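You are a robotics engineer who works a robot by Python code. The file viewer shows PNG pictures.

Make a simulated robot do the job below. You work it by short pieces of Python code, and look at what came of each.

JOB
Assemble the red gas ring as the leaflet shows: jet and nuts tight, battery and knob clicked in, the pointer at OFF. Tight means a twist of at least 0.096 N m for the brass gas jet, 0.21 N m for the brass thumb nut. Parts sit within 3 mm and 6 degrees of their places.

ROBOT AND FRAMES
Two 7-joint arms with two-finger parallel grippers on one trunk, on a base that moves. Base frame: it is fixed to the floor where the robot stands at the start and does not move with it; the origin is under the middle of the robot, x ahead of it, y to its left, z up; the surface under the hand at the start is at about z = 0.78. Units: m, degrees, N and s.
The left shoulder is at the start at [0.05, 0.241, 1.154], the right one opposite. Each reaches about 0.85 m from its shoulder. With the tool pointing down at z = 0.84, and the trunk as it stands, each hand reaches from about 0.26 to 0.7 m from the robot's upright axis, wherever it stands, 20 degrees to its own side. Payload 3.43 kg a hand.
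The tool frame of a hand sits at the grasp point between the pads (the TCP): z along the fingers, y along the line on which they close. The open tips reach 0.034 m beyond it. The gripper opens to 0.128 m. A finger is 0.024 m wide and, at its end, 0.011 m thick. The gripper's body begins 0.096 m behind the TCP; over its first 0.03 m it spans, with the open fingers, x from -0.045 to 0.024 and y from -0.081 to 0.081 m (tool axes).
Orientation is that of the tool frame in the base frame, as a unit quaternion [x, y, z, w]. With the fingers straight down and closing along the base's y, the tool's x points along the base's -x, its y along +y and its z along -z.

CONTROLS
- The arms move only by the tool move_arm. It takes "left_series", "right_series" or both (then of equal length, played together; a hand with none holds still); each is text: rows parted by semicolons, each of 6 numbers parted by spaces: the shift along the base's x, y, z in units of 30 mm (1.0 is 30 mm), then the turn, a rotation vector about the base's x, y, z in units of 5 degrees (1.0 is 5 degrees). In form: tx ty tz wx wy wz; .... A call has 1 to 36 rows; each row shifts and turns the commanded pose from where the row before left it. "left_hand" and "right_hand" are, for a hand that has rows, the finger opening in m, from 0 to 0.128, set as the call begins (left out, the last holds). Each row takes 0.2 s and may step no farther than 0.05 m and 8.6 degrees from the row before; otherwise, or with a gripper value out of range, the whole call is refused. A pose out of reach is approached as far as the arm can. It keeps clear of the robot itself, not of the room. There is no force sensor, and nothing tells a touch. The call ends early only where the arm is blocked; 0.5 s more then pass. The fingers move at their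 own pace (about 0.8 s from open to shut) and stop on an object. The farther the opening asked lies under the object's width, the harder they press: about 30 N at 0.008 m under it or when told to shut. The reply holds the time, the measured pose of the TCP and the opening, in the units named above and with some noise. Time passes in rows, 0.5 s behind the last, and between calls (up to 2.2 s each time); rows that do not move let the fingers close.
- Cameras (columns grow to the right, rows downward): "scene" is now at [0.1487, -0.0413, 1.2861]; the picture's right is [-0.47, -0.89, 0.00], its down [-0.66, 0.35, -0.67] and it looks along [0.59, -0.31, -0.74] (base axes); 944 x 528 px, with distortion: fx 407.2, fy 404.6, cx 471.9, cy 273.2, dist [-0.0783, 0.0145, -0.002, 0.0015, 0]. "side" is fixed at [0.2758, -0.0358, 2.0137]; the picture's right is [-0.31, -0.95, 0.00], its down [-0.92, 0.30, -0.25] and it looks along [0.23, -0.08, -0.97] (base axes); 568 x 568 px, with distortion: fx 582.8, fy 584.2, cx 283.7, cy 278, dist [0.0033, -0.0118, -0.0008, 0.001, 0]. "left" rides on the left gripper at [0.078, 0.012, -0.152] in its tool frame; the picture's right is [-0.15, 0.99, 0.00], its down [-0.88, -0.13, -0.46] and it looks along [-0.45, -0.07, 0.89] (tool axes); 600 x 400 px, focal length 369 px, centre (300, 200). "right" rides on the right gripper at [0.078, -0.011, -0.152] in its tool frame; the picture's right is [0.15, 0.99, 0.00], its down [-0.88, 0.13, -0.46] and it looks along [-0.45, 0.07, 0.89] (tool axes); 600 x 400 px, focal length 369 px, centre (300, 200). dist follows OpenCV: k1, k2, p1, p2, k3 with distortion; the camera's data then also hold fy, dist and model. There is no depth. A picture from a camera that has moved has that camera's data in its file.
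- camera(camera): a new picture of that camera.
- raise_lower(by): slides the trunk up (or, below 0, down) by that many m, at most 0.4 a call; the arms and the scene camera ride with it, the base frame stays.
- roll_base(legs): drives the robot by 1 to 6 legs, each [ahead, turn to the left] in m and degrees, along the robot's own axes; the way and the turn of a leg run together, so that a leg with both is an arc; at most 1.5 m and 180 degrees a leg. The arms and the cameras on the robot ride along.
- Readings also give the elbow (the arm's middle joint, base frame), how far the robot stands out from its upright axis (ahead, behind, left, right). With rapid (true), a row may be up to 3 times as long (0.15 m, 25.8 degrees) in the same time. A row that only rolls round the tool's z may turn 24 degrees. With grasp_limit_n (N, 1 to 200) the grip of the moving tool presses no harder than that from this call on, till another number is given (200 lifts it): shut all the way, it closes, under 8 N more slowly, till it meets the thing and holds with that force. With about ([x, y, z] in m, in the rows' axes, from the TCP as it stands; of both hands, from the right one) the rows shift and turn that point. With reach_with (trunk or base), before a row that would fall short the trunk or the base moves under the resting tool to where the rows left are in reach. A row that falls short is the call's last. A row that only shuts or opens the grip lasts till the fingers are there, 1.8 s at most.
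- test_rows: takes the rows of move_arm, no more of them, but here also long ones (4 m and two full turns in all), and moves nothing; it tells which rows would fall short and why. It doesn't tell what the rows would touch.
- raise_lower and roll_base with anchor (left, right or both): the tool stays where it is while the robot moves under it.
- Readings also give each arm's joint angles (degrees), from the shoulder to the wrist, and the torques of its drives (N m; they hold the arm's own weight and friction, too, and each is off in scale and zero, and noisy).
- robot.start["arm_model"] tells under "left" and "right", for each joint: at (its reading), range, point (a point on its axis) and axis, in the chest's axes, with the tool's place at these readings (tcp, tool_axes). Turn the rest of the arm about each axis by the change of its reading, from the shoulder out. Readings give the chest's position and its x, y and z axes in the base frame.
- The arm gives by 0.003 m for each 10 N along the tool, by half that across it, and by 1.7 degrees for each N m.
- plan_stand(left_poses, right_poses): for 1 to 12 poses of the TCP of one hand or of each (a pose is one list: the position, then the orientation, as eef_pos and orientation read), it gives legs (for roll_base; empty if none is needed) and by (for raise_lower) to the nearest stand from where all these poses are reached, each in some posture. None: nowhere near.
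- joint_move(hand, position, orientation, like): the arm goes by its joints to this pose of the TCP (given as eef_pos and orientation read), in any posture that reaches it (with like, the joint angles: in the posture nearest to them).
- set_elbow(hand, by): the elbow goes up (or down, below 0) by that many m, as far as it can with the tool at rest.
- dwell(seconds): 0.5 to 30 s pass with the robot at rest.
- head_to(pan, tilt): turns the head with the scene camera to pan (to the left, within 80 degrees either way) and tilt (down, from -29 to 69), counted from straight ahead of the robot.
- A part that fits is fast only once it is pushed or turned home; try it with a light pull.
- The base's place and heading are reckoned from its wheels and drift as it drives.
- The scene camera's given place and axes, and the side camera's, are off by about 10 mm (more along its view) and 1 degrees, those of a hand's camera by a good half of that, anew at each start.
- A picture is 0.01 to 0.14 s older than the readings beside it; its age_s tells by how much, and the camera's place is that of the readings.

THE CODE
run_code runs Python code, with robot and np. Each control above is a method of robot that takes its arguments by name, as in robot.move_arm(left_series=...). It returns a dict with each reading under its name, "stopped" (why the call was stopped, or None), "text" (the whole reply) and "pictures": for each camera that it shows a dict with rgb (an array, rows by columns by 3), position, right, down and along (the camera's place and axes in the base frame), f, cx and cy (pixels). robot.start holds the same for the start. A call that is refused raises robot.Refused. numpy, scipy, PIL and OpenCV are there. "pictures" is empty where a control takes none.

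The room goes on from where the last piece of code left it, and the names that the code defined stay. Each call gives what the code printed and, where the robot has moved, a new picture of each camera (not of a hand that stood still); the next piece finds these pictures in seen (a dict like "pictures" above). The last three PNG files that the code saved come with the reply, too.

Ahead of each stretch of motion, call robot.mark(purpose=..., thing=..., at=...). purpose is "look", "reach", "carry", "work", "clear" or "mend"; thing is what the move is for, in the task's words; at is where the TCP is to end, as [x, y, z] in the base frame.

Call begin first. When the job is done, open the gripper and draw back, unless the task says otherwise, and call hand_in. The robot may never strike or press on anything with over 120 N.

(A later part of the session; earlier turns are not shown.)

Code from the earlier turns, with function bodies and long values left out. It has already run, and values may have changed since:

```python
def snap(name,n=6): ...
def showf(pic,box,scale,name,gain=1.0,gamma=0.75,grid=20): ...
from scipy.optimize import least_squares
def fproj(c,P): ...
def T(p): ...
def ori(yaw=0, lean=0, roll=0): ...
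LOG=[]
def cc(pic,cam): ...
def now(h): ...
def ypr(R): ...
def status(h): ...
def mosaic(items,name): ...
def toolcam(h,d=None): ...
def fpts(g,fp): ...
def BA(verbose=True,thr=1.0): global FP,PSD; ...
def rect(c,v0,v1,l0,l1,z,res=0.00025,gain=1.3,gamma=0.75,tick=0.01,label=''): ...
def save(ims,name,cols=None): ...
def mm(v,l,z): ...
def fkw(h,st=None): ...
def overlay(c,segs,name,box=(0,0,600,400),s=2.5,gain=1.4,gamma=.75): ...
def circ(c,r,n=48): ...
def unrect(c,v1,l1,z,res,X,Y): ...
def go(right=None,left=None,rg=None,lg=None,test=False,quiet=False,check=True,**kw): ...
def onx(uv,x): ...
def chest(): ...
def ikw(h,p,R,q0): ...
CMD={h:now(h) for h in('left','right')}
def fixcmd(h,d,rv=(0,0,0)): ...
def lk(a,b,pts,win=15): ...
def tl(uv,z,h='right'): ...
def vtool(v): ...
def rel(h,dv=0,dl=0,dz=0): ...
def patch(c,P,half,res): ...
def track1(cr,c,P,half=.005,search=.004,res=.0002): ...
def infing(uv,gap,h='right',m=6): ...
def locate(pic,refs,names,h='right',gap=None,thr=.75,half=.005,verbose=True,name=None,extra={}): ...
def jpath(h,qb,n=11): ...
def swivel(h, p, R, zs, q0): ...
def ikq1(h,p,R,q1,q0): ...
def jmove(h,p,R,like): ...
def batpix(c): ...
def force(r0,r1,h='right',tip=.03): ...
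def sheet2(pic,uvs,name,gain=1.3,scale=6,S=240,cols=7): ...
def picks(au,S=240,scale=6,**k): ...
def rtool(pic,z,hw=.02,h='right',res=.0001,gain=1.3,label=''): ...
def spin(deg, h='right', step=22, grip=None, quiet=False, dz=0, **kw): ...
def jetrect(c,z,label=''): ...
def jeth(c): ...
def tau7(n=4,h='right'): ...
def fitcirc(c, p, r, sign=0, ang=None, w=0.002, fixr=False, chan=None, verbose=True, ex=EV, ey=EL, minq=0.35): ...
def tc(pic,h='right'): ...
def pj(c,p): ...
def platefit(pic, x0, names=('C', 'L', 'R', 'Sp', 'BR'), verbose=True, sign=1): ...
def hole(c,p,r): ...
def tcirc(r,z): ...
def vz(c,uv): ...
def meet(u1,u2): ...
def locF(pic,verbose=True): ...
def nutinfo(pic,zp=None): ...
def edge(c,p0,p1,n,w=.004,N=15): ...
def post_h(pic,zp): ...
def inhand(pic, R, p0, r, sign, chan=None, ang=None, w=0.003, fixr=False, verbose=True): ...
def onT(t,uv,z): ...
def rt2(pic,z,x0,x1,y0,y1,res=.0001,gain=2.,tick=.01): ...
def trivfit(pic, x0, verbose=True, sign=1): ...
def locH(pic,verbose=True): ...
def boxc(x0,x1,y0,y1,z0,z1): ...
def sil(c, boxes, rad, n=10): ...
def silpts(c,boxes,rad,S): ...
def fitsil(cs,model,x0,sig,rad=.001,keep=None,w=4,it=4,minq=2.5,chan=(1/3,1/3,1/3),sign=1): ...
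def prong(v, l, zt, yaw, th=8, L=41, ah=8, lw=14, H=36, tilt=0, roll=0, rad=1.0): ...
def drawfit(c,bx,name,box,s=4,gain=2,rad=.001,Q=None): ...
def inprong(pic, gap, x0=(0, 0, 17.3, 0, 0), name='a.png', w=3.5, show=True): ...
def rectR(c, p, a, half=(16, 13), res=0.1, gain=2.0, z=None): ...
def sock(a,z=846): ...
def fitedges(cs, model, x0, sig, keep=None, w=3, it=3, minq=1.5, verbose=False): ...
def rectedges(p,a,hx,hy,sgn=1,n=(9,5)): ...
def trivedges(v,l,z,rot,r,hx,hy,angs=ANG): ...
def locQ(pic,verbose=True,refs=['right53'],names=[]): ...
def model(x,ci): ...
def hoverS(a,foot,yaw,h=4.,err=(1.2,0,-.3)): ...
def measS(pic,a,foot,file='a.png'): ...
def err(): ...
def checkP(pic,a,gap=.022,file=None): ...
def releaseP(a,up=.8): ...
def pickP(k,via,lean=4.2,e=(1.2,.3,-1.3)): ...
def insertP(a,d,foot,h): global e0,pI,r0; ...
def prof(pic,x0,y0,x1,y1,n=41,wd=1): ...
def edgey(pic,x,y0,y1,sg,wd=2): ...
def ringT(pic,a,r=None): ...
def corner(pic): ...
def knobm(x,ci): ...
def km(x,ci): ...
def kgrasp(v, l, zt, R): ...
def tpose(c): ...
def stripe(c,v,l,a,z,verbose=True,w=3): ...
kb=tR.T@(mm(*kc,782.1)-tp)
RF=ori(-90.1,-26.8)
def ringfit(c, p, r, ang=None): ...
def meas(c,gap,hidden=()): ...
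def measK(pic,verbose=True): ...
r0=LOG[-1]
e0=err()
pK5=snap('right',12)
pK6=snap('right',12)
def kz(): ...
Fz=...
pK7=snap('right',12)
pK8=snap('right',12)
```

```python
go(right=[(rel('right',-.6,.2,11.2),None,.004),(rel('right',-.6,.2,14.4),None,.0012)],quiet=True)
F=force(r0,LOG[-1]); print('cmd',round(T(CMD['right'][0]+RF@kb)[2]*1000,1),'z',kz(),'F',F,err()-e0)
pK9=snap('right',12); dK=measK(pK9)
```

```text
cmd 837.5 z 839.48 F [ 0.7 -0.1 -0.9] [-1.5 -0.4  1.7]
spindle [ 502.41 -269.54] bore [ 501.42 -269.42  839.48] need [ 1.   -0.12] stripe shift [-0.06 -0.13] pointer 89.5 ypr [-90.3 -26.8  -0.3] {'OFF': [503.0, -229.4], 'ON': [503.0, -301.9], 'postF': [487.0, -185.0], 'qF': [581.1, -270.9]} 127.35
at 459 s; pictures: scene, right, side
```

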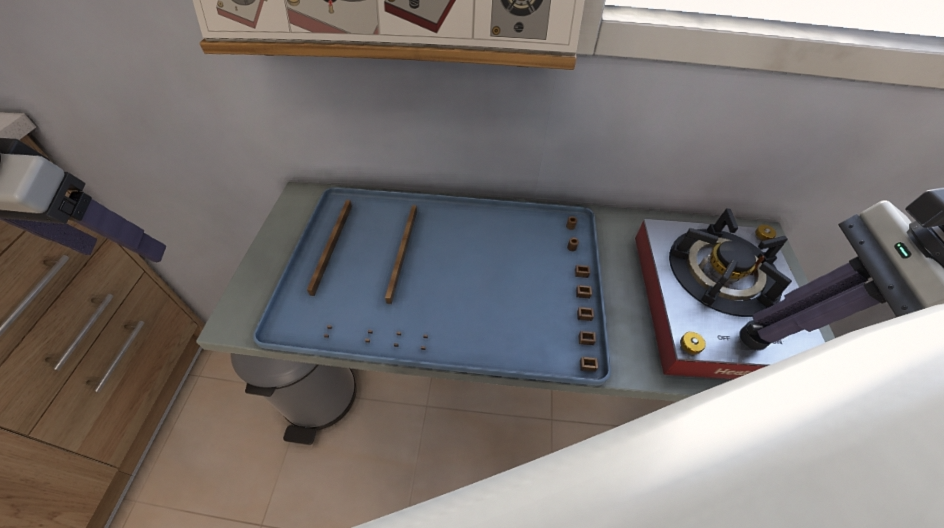

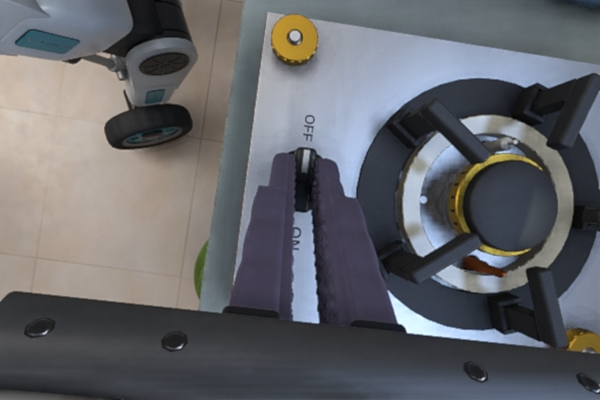

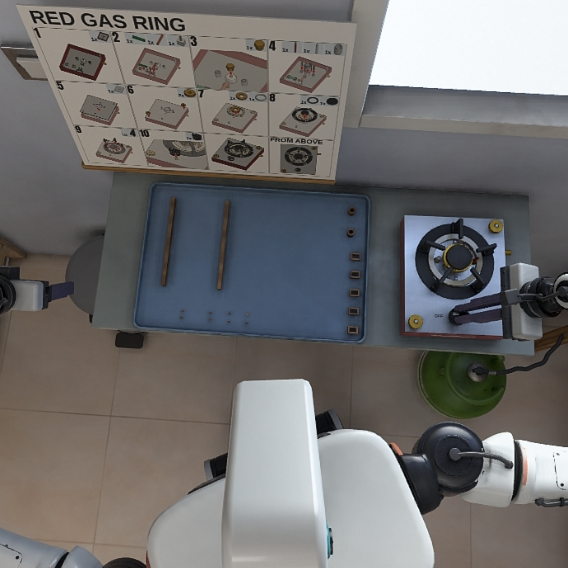

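```python
print(len(LOG),[k for k in LOG[5].keys()])
prev=None
for i,r in enumerate(LOG[:45]):
    p=np.array(r['right_eef_pos']) if 'right_eef_pos' in r else None
    if p is None: continue
    try: F=force(prev,r) if prev is not None else None
    except Exception as e: F=None
    print(i,round(r.get('time',0),1),np.round(T(p)*1000,1),r['right_finger_gap'],F,'| L',np.round(T(np.array(r['left_eef_pos']))*1000),r['left_finger_gap'])
    prev=r
```

```text
265 ['stopped', 'text', 'time', 'left_eef_pos', 'left_orientation', 'left_finger_gap', 'left_joint angles', 'left_joint torques', 'left_elbow', 'right_eef_pos', 'right_orientation', 'right_finger_gap', 'right_joint angles', 'right_joint torques', 'right_elbow', "left joints allow a turn about the tool's z of", 'trunk travel left (down, up)', 'robot x, y, heading', 'stands out', 'chest position', 'chest axes', 'head pan, tilt', 'pictures']
0 0.0 [ 459.7 -217.3 1048.3] 0.128 None | L [ 413.  153. 1045.] 0.1281
1 1.4 [ 560.9 -153.9 1047.8] 0.128 [-0.1  0.1 -0.6] | L [ 494.  211. 1046.] 0.1281
2 2.6 [ 560.2 -155.4 1086.8] 0.128 [ 0.2  0.6 -1.3] | L [ 495.  213. 1086.] 0.1281
3 4.7 [ 560.  -155.5 1087.3] 0.128 [-0.2 -0.1  2.2] | L [599. 346. 905.] 0.1102
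4 6.1 [ 560.  -155.5 1087.3] 0.128 [-0.1 -0.3  0. ] | L [599. 346. 905.] 0.1102
5 7.8 [ 559.9 -155.4 1087.3] 0.128 [-0.1 -0.1 -0.3] | L [661. 221. 860.] 0.1041
6 9.2 [ 560.1 -155.4 1087.3] 0.128 [0.1 0.2 0.1] | L [661. 221. 861.] 0.1041
7 10.6 [ 560.4 -153.2 1086. ] 0.128 [ 0.  -0.1  0. ] | L [669. 218. 823.] 0.1041
8 11.7 [ 560.4 -153.2 1085.9] 0.128 [-0.  -0.1 -0.3] | L [669. 218. 824.] 0.0816
9 13.5 [ 560.7 -153.1 1085.8] 0.128 [0.1 0.2 0.3] | L [662. 217. 848.] 0.0816
10 17.1 [507.7  82.3 945.8] 0.0361 [ -1.2   5.2 -15. ] | L [587. 457. 890.] 0.0816
11 18.4 [507.8  82.7 911. ] 0.0361 [-0.3 -0.3  2.5] | L [586. 457. 891.] 0.0816
12 20.3 [466.4  17.9 885.8] 0.0332 [ 0.5 -0.2  5.7] | L [587. 457. 891.] 0.0816
13 21.7 [466.4  19.7 834.3] 0.0329 [-0.3 -0.   3.5] | L [586. 457. 891.] 0.0816
14 22.4 [466.5  19.9 834.2] 0.033 [-1.1  0.8  4.8] | L [586. 457. 891.] 0.0816
15 23.1 [468.3  21.  833.8] 0.0289 [ 1.2  1.  -0. ] | L [586. 457. 891.] 0.0816
16 27.3 [ 501.7 -272.1  859.9] 0.0289 [ 1.8  1.7 -7.3] | L [587. 457. 890.] 0.0816
17 28.3 [ 501.9 -269.5  845. ] 0.0289 [ 0.1 -0.2  1.3] | L [587. 457. 890.] 0.0816
18 29.1 [ 501.6 -269.5  842.9] 0.0289 [0.1 0.3 6.4] | L [586. 457. 890.] 0.0816
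19 29.9 [ 501.6 -269.5  842.7] 0.036 [-0.1 -0.5 -7.9] | L [587. 457. 890.] 0.0816
20 31.0 [ 501.3 -270.4  895.7] 0.036 [-0.5 -0.1  0.6] | L [587. 457. 890.] 0.0816
21 35.1 [505.7 -75.5 944.9] 0.036 [ -0.4  -3.4 -10.6] | L [586. 457. 891.] 0.0816
22 37.4 [488.9 178.4 866.8] 0.032 [  2.   -1.1 -11.2] | L [587. 457. 891.] 0.0816
23 39.3 [487.3 169.9 822.6] 0.0282 [1.1 0.2 1.7] | L [587. 457. 890.] 0.0816
24 40.1 [487.4 170.1 822.3] 0.0127 [-0.3  0.  -0.2] | L [587. 457. 890.] 0.0816
25 44.1 [ 537.3 -218.3  849.2] 0.0127 [ 4.3  9.6 -0.7] | L [587. 457. 890.] 0.0816
26 45.2 [ 535.3 -218.3  840.3] 0.0127 [-0.4 -0.3  1.7] | L [587. 457. 890.] 0.0816
27 46.3 [ 534.7 -218.3  834. ] 0.0127 [ 1.4 -0.5  5. ] | L [586. 457. 890.] 0.0816
28 46.9 [ 534.3 -218.1  832. ] 0.0127 [-0.5 -0.4  6.2] | L [586. 457. 891.] 0.0816
29 47.5 [ 534.3 -218.2  831.9] 0.0127 [-1.9 -2.1  8. ] | L [586. 458. 890.] 0.0816
30 48.4 [ 534.3 -218.   832.1] 0.0127 [  4.    3.4 -24.6] | L [587. 457. 890.] 0.0816
31 48.9 [ 534.8 -217.5  832.3] 0.0127 [-1.3  0.4 -2. ] | L [587. 457. 891.] 0.0816
32 49.5 [ 534.6 -217.5  832.5] 0.0127 [-0.3 -1.2 10. ] | L [587. 458. 891.] 0.0816
33 50.4 [ 534.7 -217.7  830.3] 0.0213 [ 1.5  1.4 -4.3] | L [587. 457. 890.] 0.0816
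34 55.7 [710.8 182.4 853.9] 0.0163 [  4.6  -1.7 -19.3] | L [587. 457. 891.] 0.0816
35 56.8 [731.1 187.1 820.6] 0.0163 [ 0.6 -0.3 -0.3] | L [587. 457. 890.] 0.0816
36 57.5 [731.  187.3 820.6] 0.0088 [-0.4  0.6 -0.1] | L [587. 458. 890.] 0.0816
37 62.1 [ 550.1 -269.7  847.1] 0.0088 [11.4  6.   3.4] | L [587. 457. 890.] 0.0816
38 63.3 [ 552.8 -269.7  835.9] 0.0088 [-1.  -0.7  4.2] | L [587. 457. 891.] 0.0816
39 64.1 [ 551.2 -269.6  834.2] 0.025 [ 2.8  1.2 -7.1] | L [587. 458. 890.] 0.0816
40 68.4 [470.4 240.7 856.5] 0.025 [  1.   -1.5 -23.6] | L [587. 457. 891.] 0.0816
41 69.5 [469.1 239.6 829.2] 0.025 [ 0.6  0.  -0.6] | L [587. 458. 890.] 0.0816
42 70.0 [467.1 239.8 830.1] 0.025 [-0.4  0.2  1.2] | L [587. 457. 890.] 0.0816
43 70.8 [467.6 240.  830.6] 0.0194 [ 0.2 -0.2 -0.6] | L [587. 457. 890.] 0.0816
44 75.4 [ 618.7 -269.8  867.5] 0.0193 [3.  7.8 3.4] | L [587. 457. 890.] 0.0816
at 459 s; pictures: none, as the robot has not moved
```

```python
robot.mark(purpose='mend',thing='knob',at=rel('right',.8,0,18).tolist())
go(right=[(rel('right',.8,0,18),None,.005)],quiet=True)
print('cmd',np.round(T(CMD['right'][0]+RF@kb)*1000,1),'z',kz(),err()-e0)
pKa=snap('right',12); dK=measK(pKa)
pS=snap('scene',12); showf(pS,(730,300,800,355),14,'a.png',1.4)
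```

```text
cmd [ 502.4 -268.7  855.5] z 856.37 [-1.7 -1.   0.6]
spindle [ 501.81 -269.52] bore [ 501.94 -269.98  856.37] need [-0.13  0.46] stripe shift [-0.05 -0.16] pointer 89.5 ypr [-90.4 -26.8  -0.4] {'OFF': [502.4, -229.4], 'ON': [502.3, -301.6], 'postF': [486.5, -185.2], 'qF': [580.2, -270.8]} 126.96
at 461 s; pictures: scene, right, side, a.png
```

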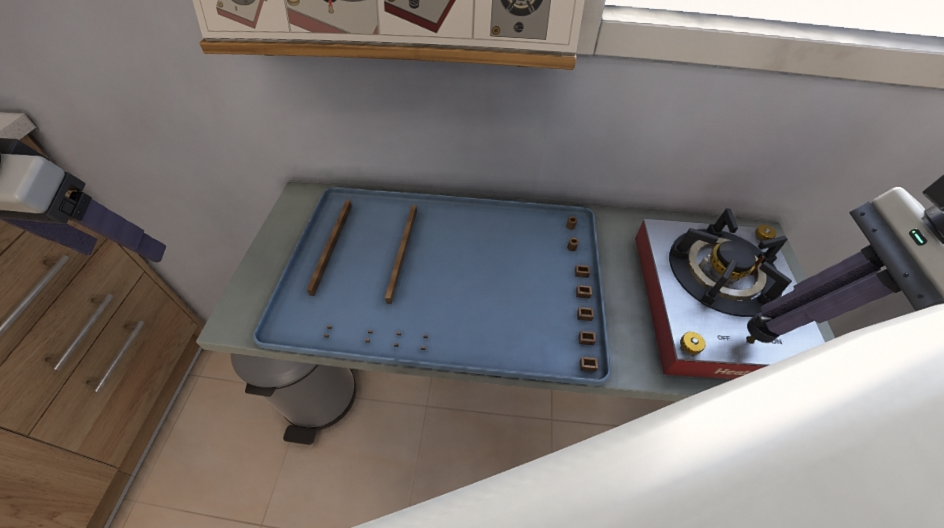

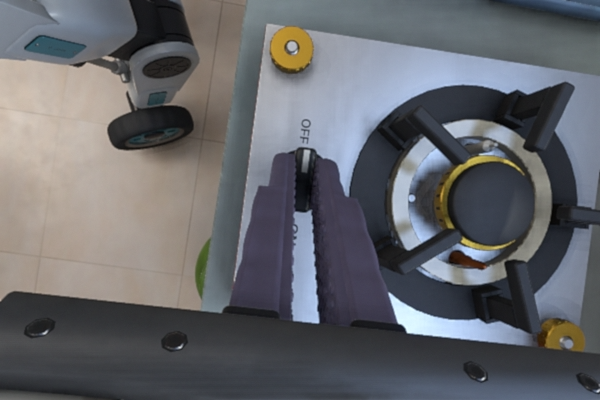

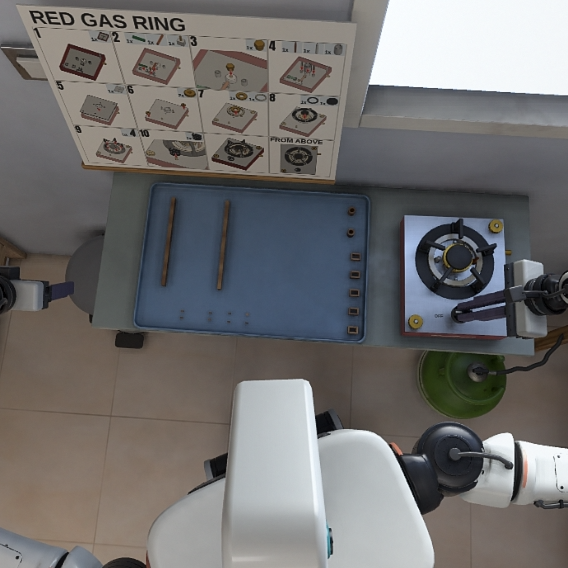

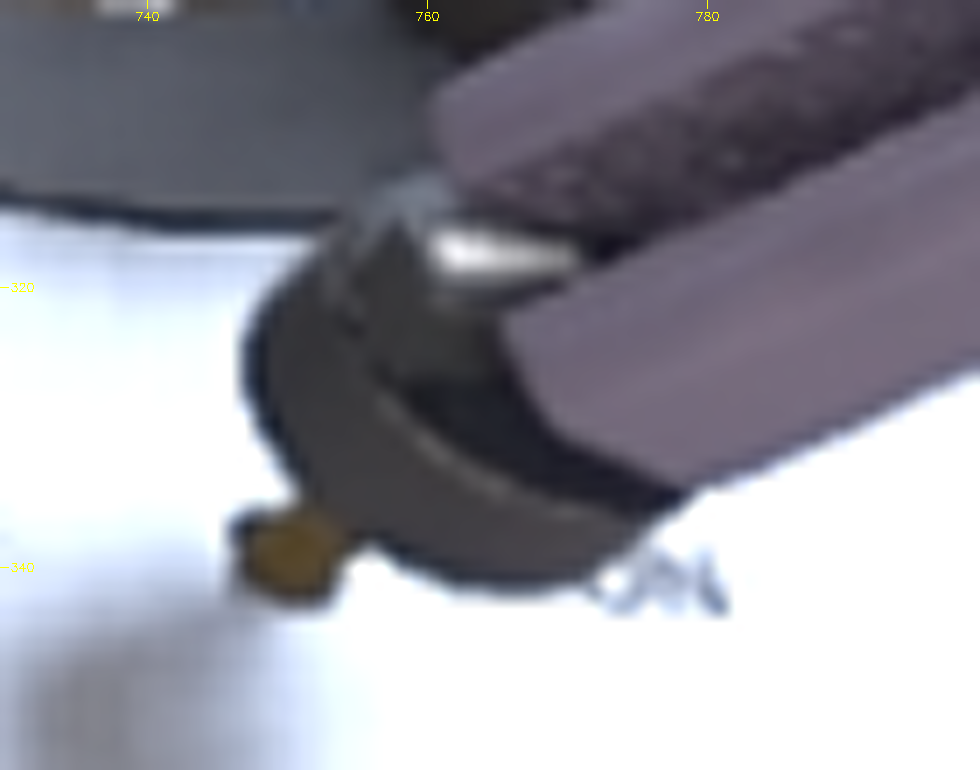

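```python
def st():
    F=force(r0,LOG[-1]); print('cmd',np.round(T(CMD['right'][0]+RF@kb)*1000,1),'z',kz(),'F',F,err()-e0); return F
robot.mark(purpose='work',thing='knob',at=rel('right',0,0,-23).tolist())
go(right=[(rel('right',-.4,.2,-4),None,.002),(rel('right',-.4,.2,-9),None,.0013)],quiet=True); F=st()
if F[2]<3:
    go(right=[(rel('right',.2,0,-10),None,.0035),(rel('right',.2,0,-14.5),None,.0015)],quiet=True); st()
    go(right=[(rel('right',0,0,-4),None,.0013)],quiet=True); st()
    go(right=[(rel('right',0,0,-4),None,.0013)],quiet=True); st()
pKb=snap('right',12); dK=measK(pKb)
```

```text
cmd [ 502.  -268.5  846.5] z 848.59 F [ 0.5  0.5 -1.3] [-1.3 -1.6  1.8]
cmd [ 502.2 -268.5  832. ] z 834.94 F [-0.4 -1.2  3.2] [-1.5 -0.6  2.6]
cmd [ 502.2 -268.5  828. ] z 833.8 F [-3.2 -1.9 13.4] [-1.4 -1.4  5.5]
cmd [ 502.2 -268.5  824. ] z 834.67 F [-3.3 -4.7 25.6] [-0.7  0.1 10.3]
spindle [ 503.02 -268.04] bore [ 502.95 -268.4   834.67] need [0.07 0.36] stripe shift [-0.08 -0.14] pointer 89.6 ypr [-90.3 -27.   -0.1] {'OFF': [503.6, -227.9], 'ON': [503.5, -300.2], 'postF': [487.7, -183.6], 'qF': [581.5, -269.3]} 127.02
at 466 s; pictures: scene, right, side
```

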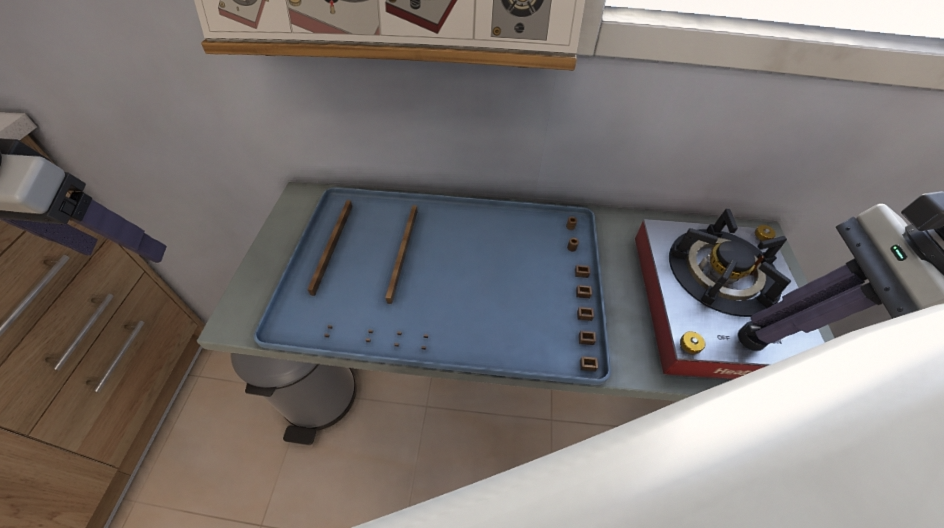

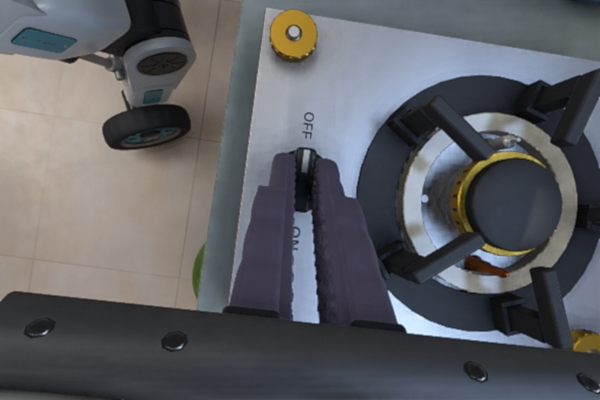

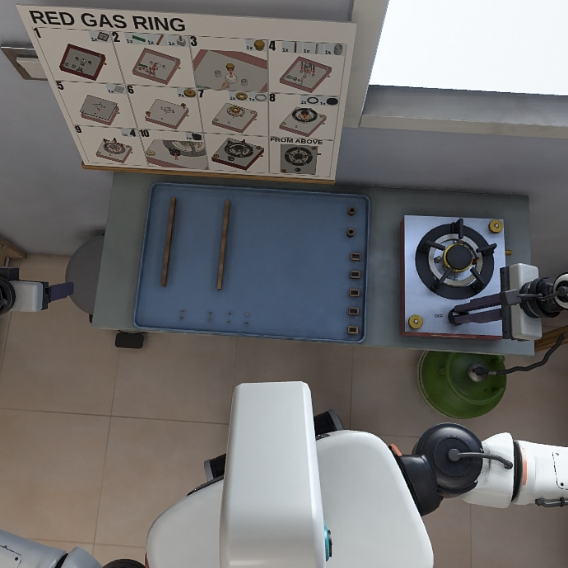

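```python
def truez(pic):
    # knob-bottom height by matching the plate's marks at their known spacing
    c=cc(pic,'right'); U=meas(c,.011,('spin',)); tp,tR=tpose(c)
    P=np.array([[502.6,-229.4,832.5],[502.6,-301.8,832.5],[486.6,-185.2,844.5],[580.4,-270.8,837.3]]); uv=np.array([U[n] for n in('OFF','ON','postF','qF')])
    s=least_squares(lambda d:(fproj(c,np.array([mm(*(q+d)) for q in P]))-uv).ravel(),[0,0,0.]); return round(T(tp+tR@kb)[2]*1000-s.x[2],2)
print([truez(p) for p in(pK5,pK6,pK7,pK8,pK9,pKb)])
go(right=[(rel('right',-.3,-.6,-3.5),None,.0012)],quiet=True); st(); print(truez(snap('right',12)))
go(right=[(rel('right',-.2,-.2,-3.5),None,.0012)],quiet=True); st()
pKc=snap('right',12); dK=measK(pKc); print(truez(pKc))
```

```text
[np.float64(847.16), np.float64(840.7), np.float64(834.64), np.float64(834.56), np.float64(838.86), np.float64(834.62)]
cmd [ 501.9 -269.   820.5] z 834.6 F [-3.7 -3.2 31.1] [-0.5 -0.7 13.7]
834.49
cmd [ 501.7 -269.3  817. ] z 834.06 F [-2.5 -4.3 39.4] [-0.4 -1.2 16.5]
spindle [ 503.   -270.09] bore [ 503.17 -269.92  834.06] need [-0.17 -0.17] stripe shift [-0.03 -0.1 ] pointer 89.8 ypr [-90.1 -27.7   0.4] {'OFF': [503.6, -229.9], 'ON': [503.6, -302.2], 'postF': [487.6, -185.8], 'qF': [581.4, -271.3]} 126.88
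834.29
at 467 s; pictures: scene, side
```

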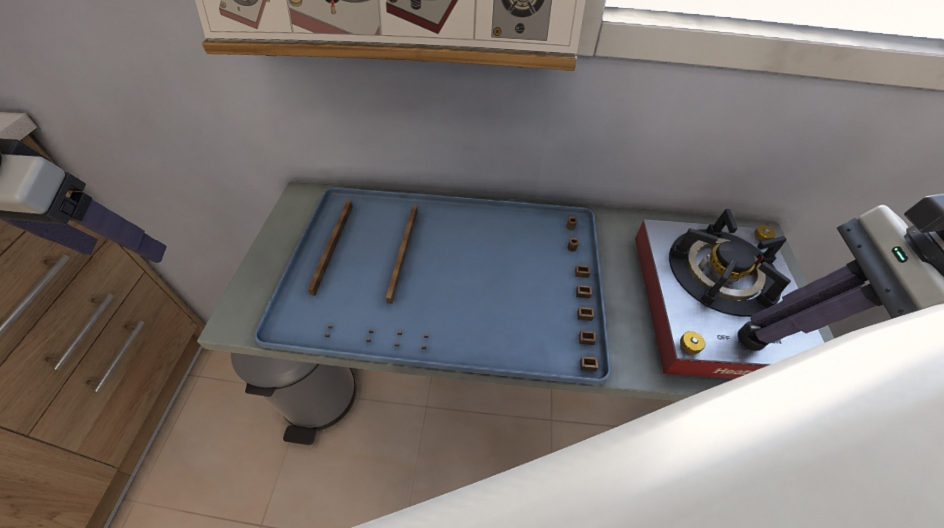

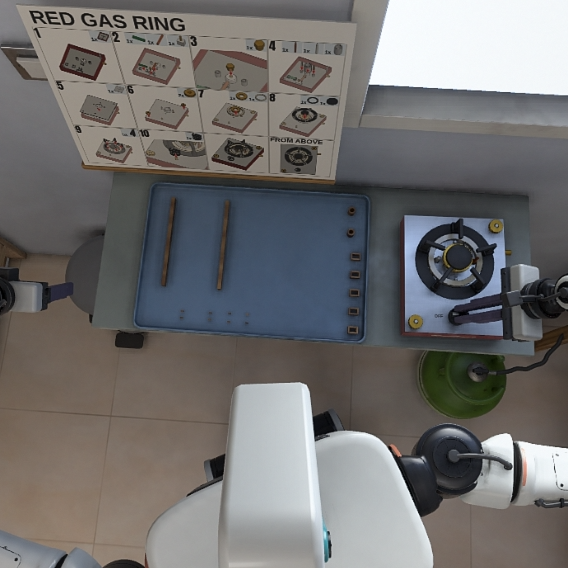

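```python
go(right=[(rel('right',.4,.3,14),None,.004),(rel('right',.4,.3,16),None,.001)],quiet=True); st(); print(truez(snap('right',12)))
go(right=[(rel('right',0,0,2.2),None,.0008)],quiet=True); st()
pKd=snap('right',12); dK=measK(pKd); print(truez(pKd))
```

```text
cmd [ 502.1 -269.   833. ] z 835.93 F [ 0.2 -0.8  0.5] [-1.8 -0.6  2.4]
834.0
cmd [ 502.1 -269.   835.2] z 833.96 F [ 0.8 -0.5 -4.7] [-1.2 -0.6 -1.7]
spindle [ 502.33 -269.32] bore [ 502.21 -269.18  833.96] need [ 0.12 -0.14] stripe shift [-0.03 -0.15] pointer 89.5 ypr [-90.4 -27.5  -0.3] {'OFF': [502.9, -229.2], 'ON': [502.8, -301.4], 'postF': [487.0, -185.0], 'qF': [580.7, -270.6]} 126.88
834.19
at 469 s; pictures: scene, side
```

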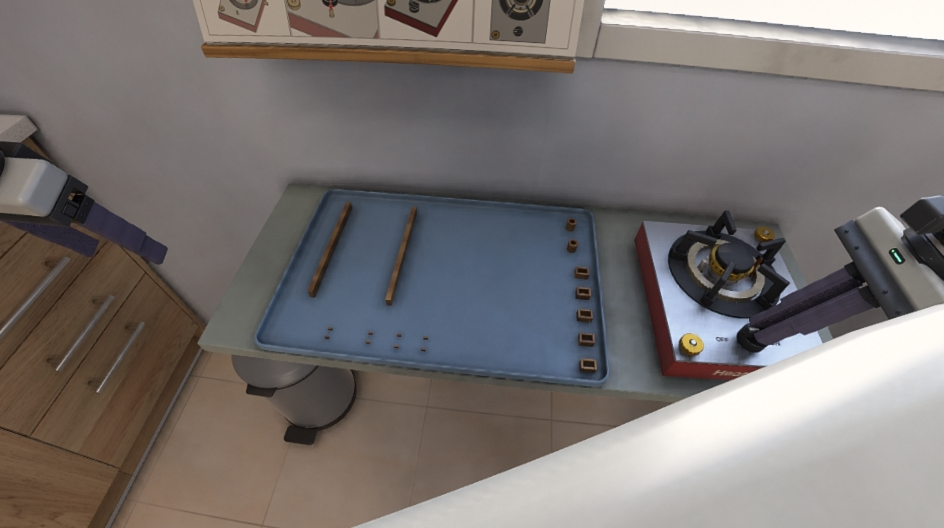

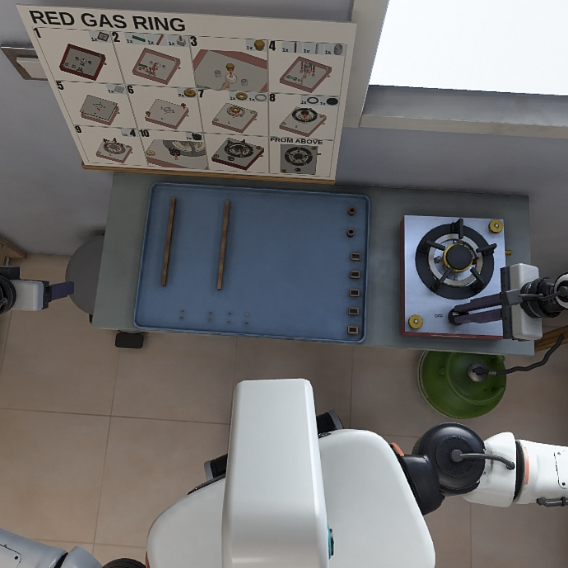

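```python
go(right=[(rel('right',0,0,2.3),None,.0008)],quiet=True); st()
pKe=snap('right',12); dK=measK(pKe); print(truez(pKe))
```

```text
cmd [ 502.1 -269.   837.5] z 838.89 F [ 0.6 -0.6 -0.8] [-1.7  0.8  1.1]
spindle [ 501.8 -267.9] bore [ 501.71 -268.48  838.89] need [0.09 0.58] stripe shift [-0.04 -0.14] pointer 89.7 ypr [-90.2 -26.8  -0.3] {'OFF': [502.4, -227.8], 'ON': [502.5, -300.2], 'postF': [486.2, -183.4], 'qF': [580.4, -269.1]} 127.28
838.43
at 470 s; pictures: scene, right, side
```

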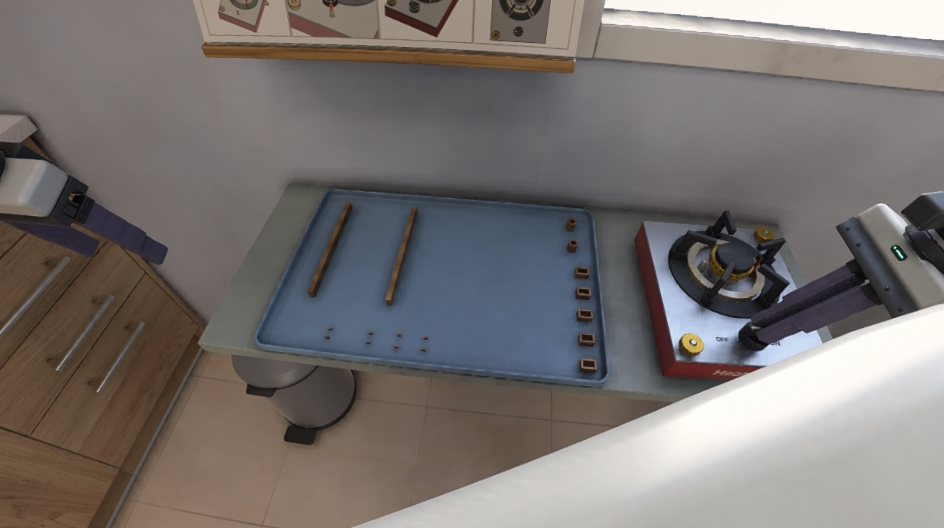

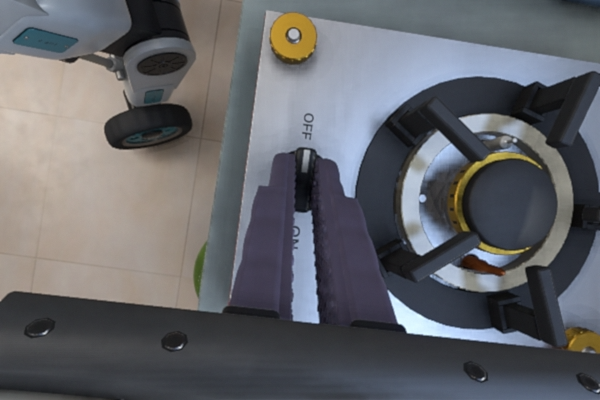

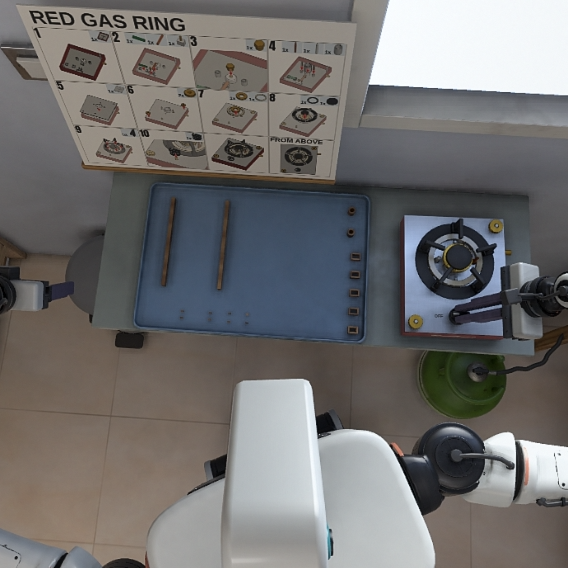

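```python
robot.mark(purpose='mend',thing='knob',at=rel('right',0,0,18).tolist())
RF2=ori(-90.0,-27.2); piv=CMD['right'][0]+RF@kb
go(right=[(piv+mm(0,0,18)-RF2@kb,RF2,.005)],quiet=True); RF=RF2
F=st(); pKf=snap('right',12); dK=measK(pKf); print(truez(pKf))
```

```text
cmd [ 502.1 -269.   855.5] z 857.08 F [ 0.2 -0.3 -0. ] [-0.4 -0.1  1.4]
spindle [ 503.11 -269.08] bore [ 502.99 -269.75  857.08] need [0.12 0.67] stripe shift [-0.02 -0.14] pointer 89.7 ypr [-90.4 -26.8  -0.3] {'OFF': [503.7, -228.9], 'ON': [503.6, -301.5], 'postF': [487.7, -184.5], 'qF': [581.8, -270.5]} 127.49
856.23
at 472 s; pictures: scene, right, side
```

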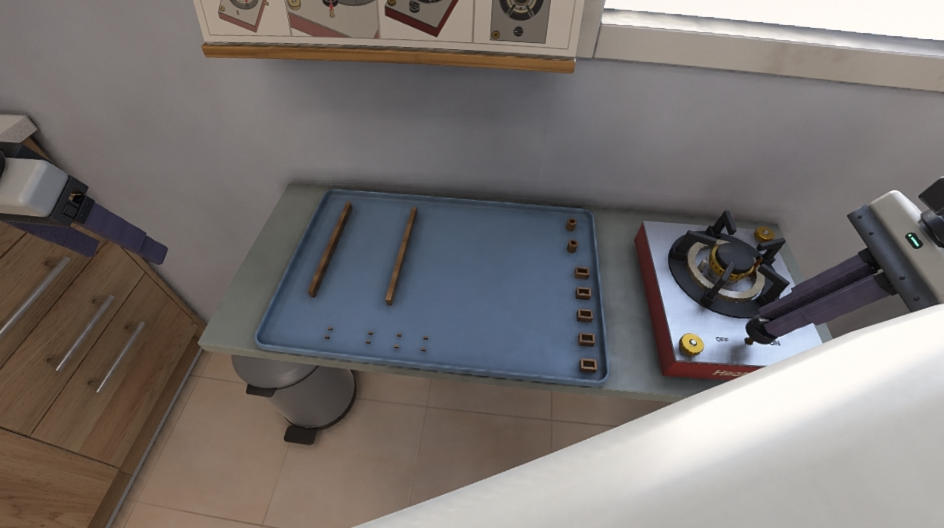

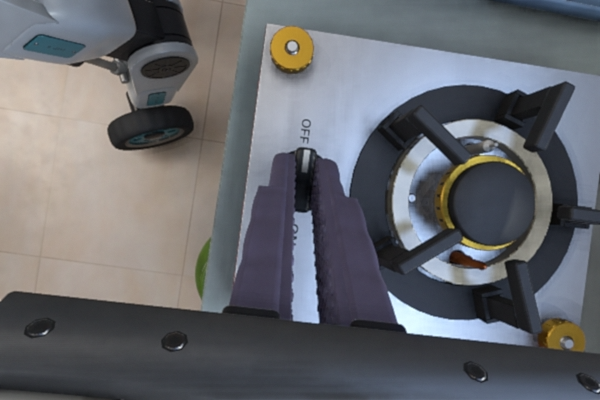

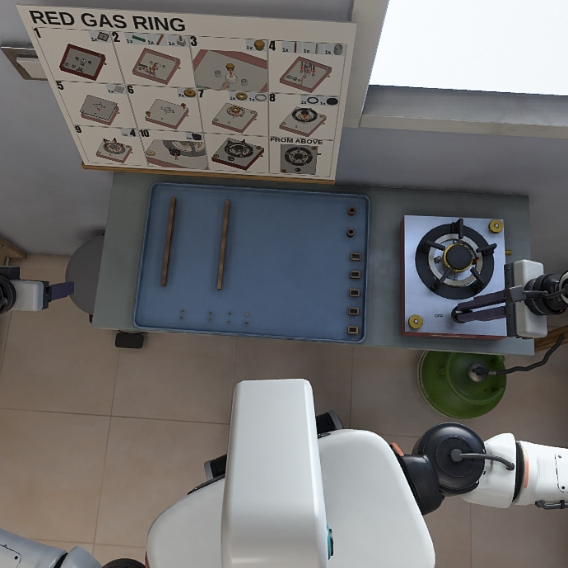

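```python
robot.mark(purpose='work',thing='knob',at=rel('right',0,0,-22).tolist())
go(right=[(rel('right',-.1,.35,-4),None,.002),(rel('right',-.1,.35,-9),None,.0013)],quiet=True); F=st()
if F[2]<3:
    go(right=[(rel('right',0,-.2,-10),None,.0035),(rel('right',-.2,-.5,-25.5),None,.002)],quiet=True); st()
pKg=snap('right',12); dK=measK(pKg); print(truez(pKg))
```

```text
cmd [ 502.  -268.6  846.5] z 845.98 F [ 0.5 -0.3 -1.2] [-1.2 -1.  -0.7]
cmd [ 501.8 -269.1  821. ] z 833.94 F [-3.8 -4.3 30.4] [-1.7  0.4 12.5]
spindle [ 501.65 -268.65] bore [ 501.64 -268.62  833.94] need [ 0.02 -0.03] stripe shift [-0.03 -0.13] pointer 89.6 ypr [-90.3 -27.6  -0. ] {'OFF': [502.2, -228.5], 'ON': [502.2, -300.7], 'postF': [486.3, -184.3], 'qF': [580.0, -269.9]} 126.9
834.12
at 476 s; pictures: scene, right, side
```

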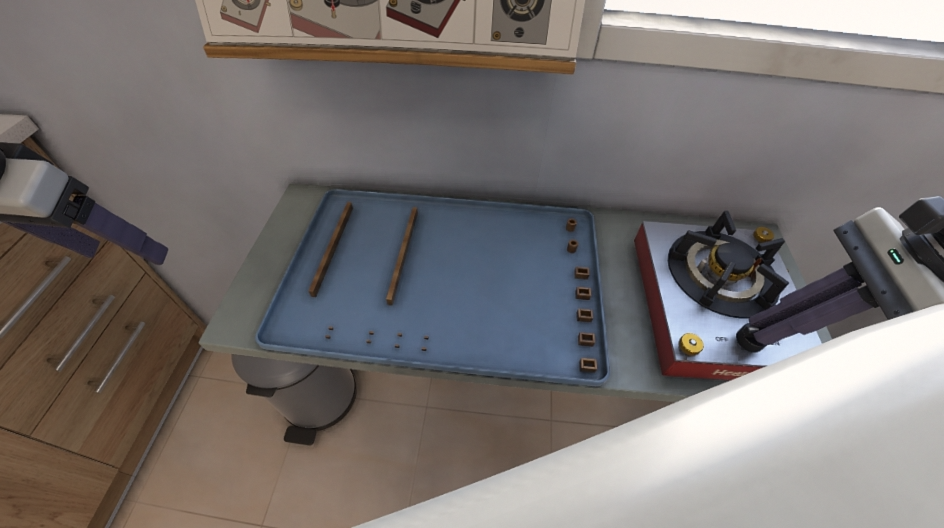

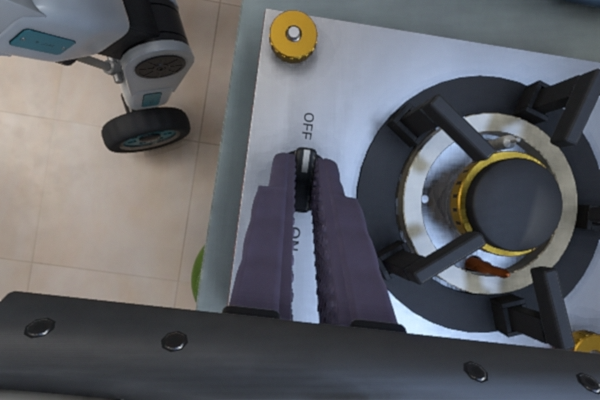

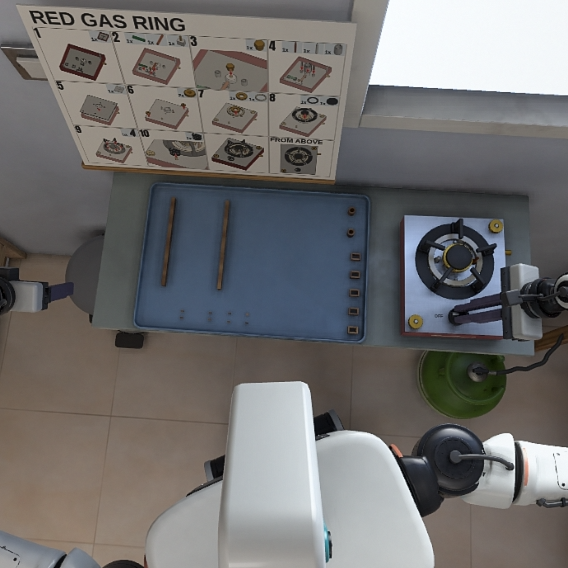

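```python
go(right=[(rel('right',.3,0,10),None,.004),(rel('right',.3,0,12),None,.001)],quiet=True); st(); print(truez(snap('right',16)),LOG[-1]['chest position'],np.round(ypr(now('right')[1]),2))
go(right=[(rel('right',0,0,1.8),None,.0006)],quiet=True); st()
pKh=snap('right',16); dK=measK(pKh); print(truez(pKh),LOG[-1]['chest position'])
```

```text
cmd [ 502.1 -269.1  833. ] z 834.67 F [ 1.1 -0.  -2.3] [-0.8 -0.8  1.3]
834.23 [0.0978, 0.0032, 1.1626] [-90.14 -27.31   0.05]
cmd [ 502.1 -269.1  834.8] z 834.66 F [ 0.7 -0.1 -4.5] [-0.8 -0.8 -0.5]
spindle [ 502.88 -270.07] bore [ 502.88 -270.16  834.66] need [0.01 0.09] stripe shift [-0.01 -0.13] pointer 89.8 ypr [-90.2 -27.3   0. ] {'OFF': [503.4, -229.9], 'ON': [503.5, -302.4], 'postF': [487.4, -185.6], 'qF': [581.6, -271.2]} 127.3
834.16 [0.098, 0.0028, 1.1627]
at 478 s; pictures: scene, side
```

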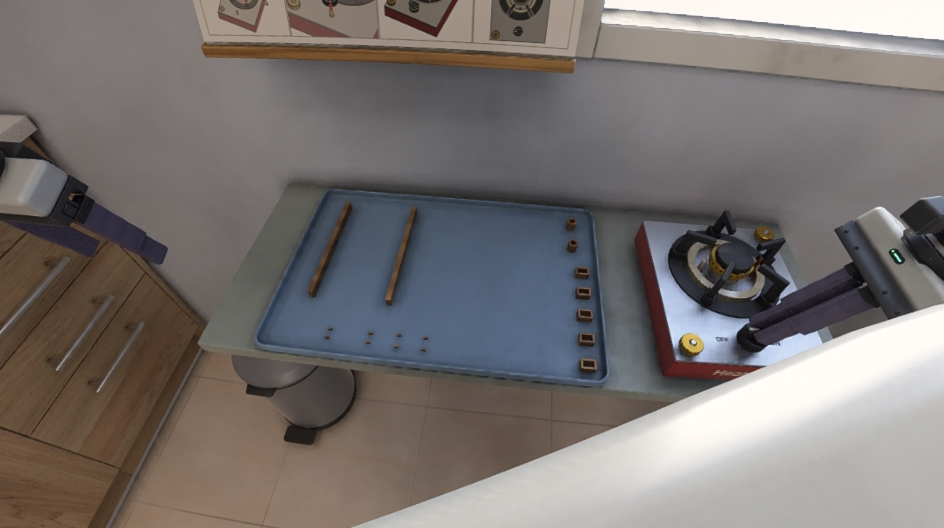

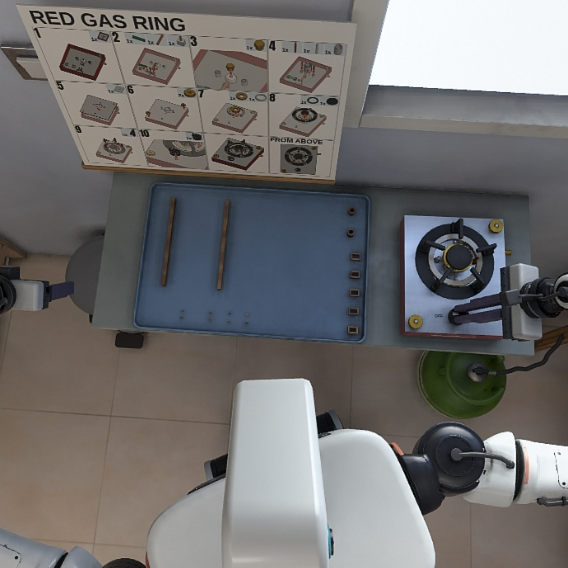

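```python
go(right=[(rel('right',0,0,-2.6),None,.003)],quiet=True); st()
robot.mark(purpose='clear',thing='knob',at=rel('right',0,-32,50).tolist())
go(right=[('wait',3),(rel('right',0,-4,12),None,.008),(rel('right',0,-32,50),None,.025)],rg=.030,quiet=True)
pF=snap('right',16); showf(pF,(220,0,600,330),4,'a.png',1.5)
pS=snap('scene',16); showf(pS,(630,190,840,390),6,'b.png',1.2)
```

```text
cmd [ 502.1 -269.1  832.2] z 834.66 F [-0.7 -1.8  1.9] [-0.8 -0.9  2.1]
at 481 s; pictures: scene, right, side, a.png, b.png
```

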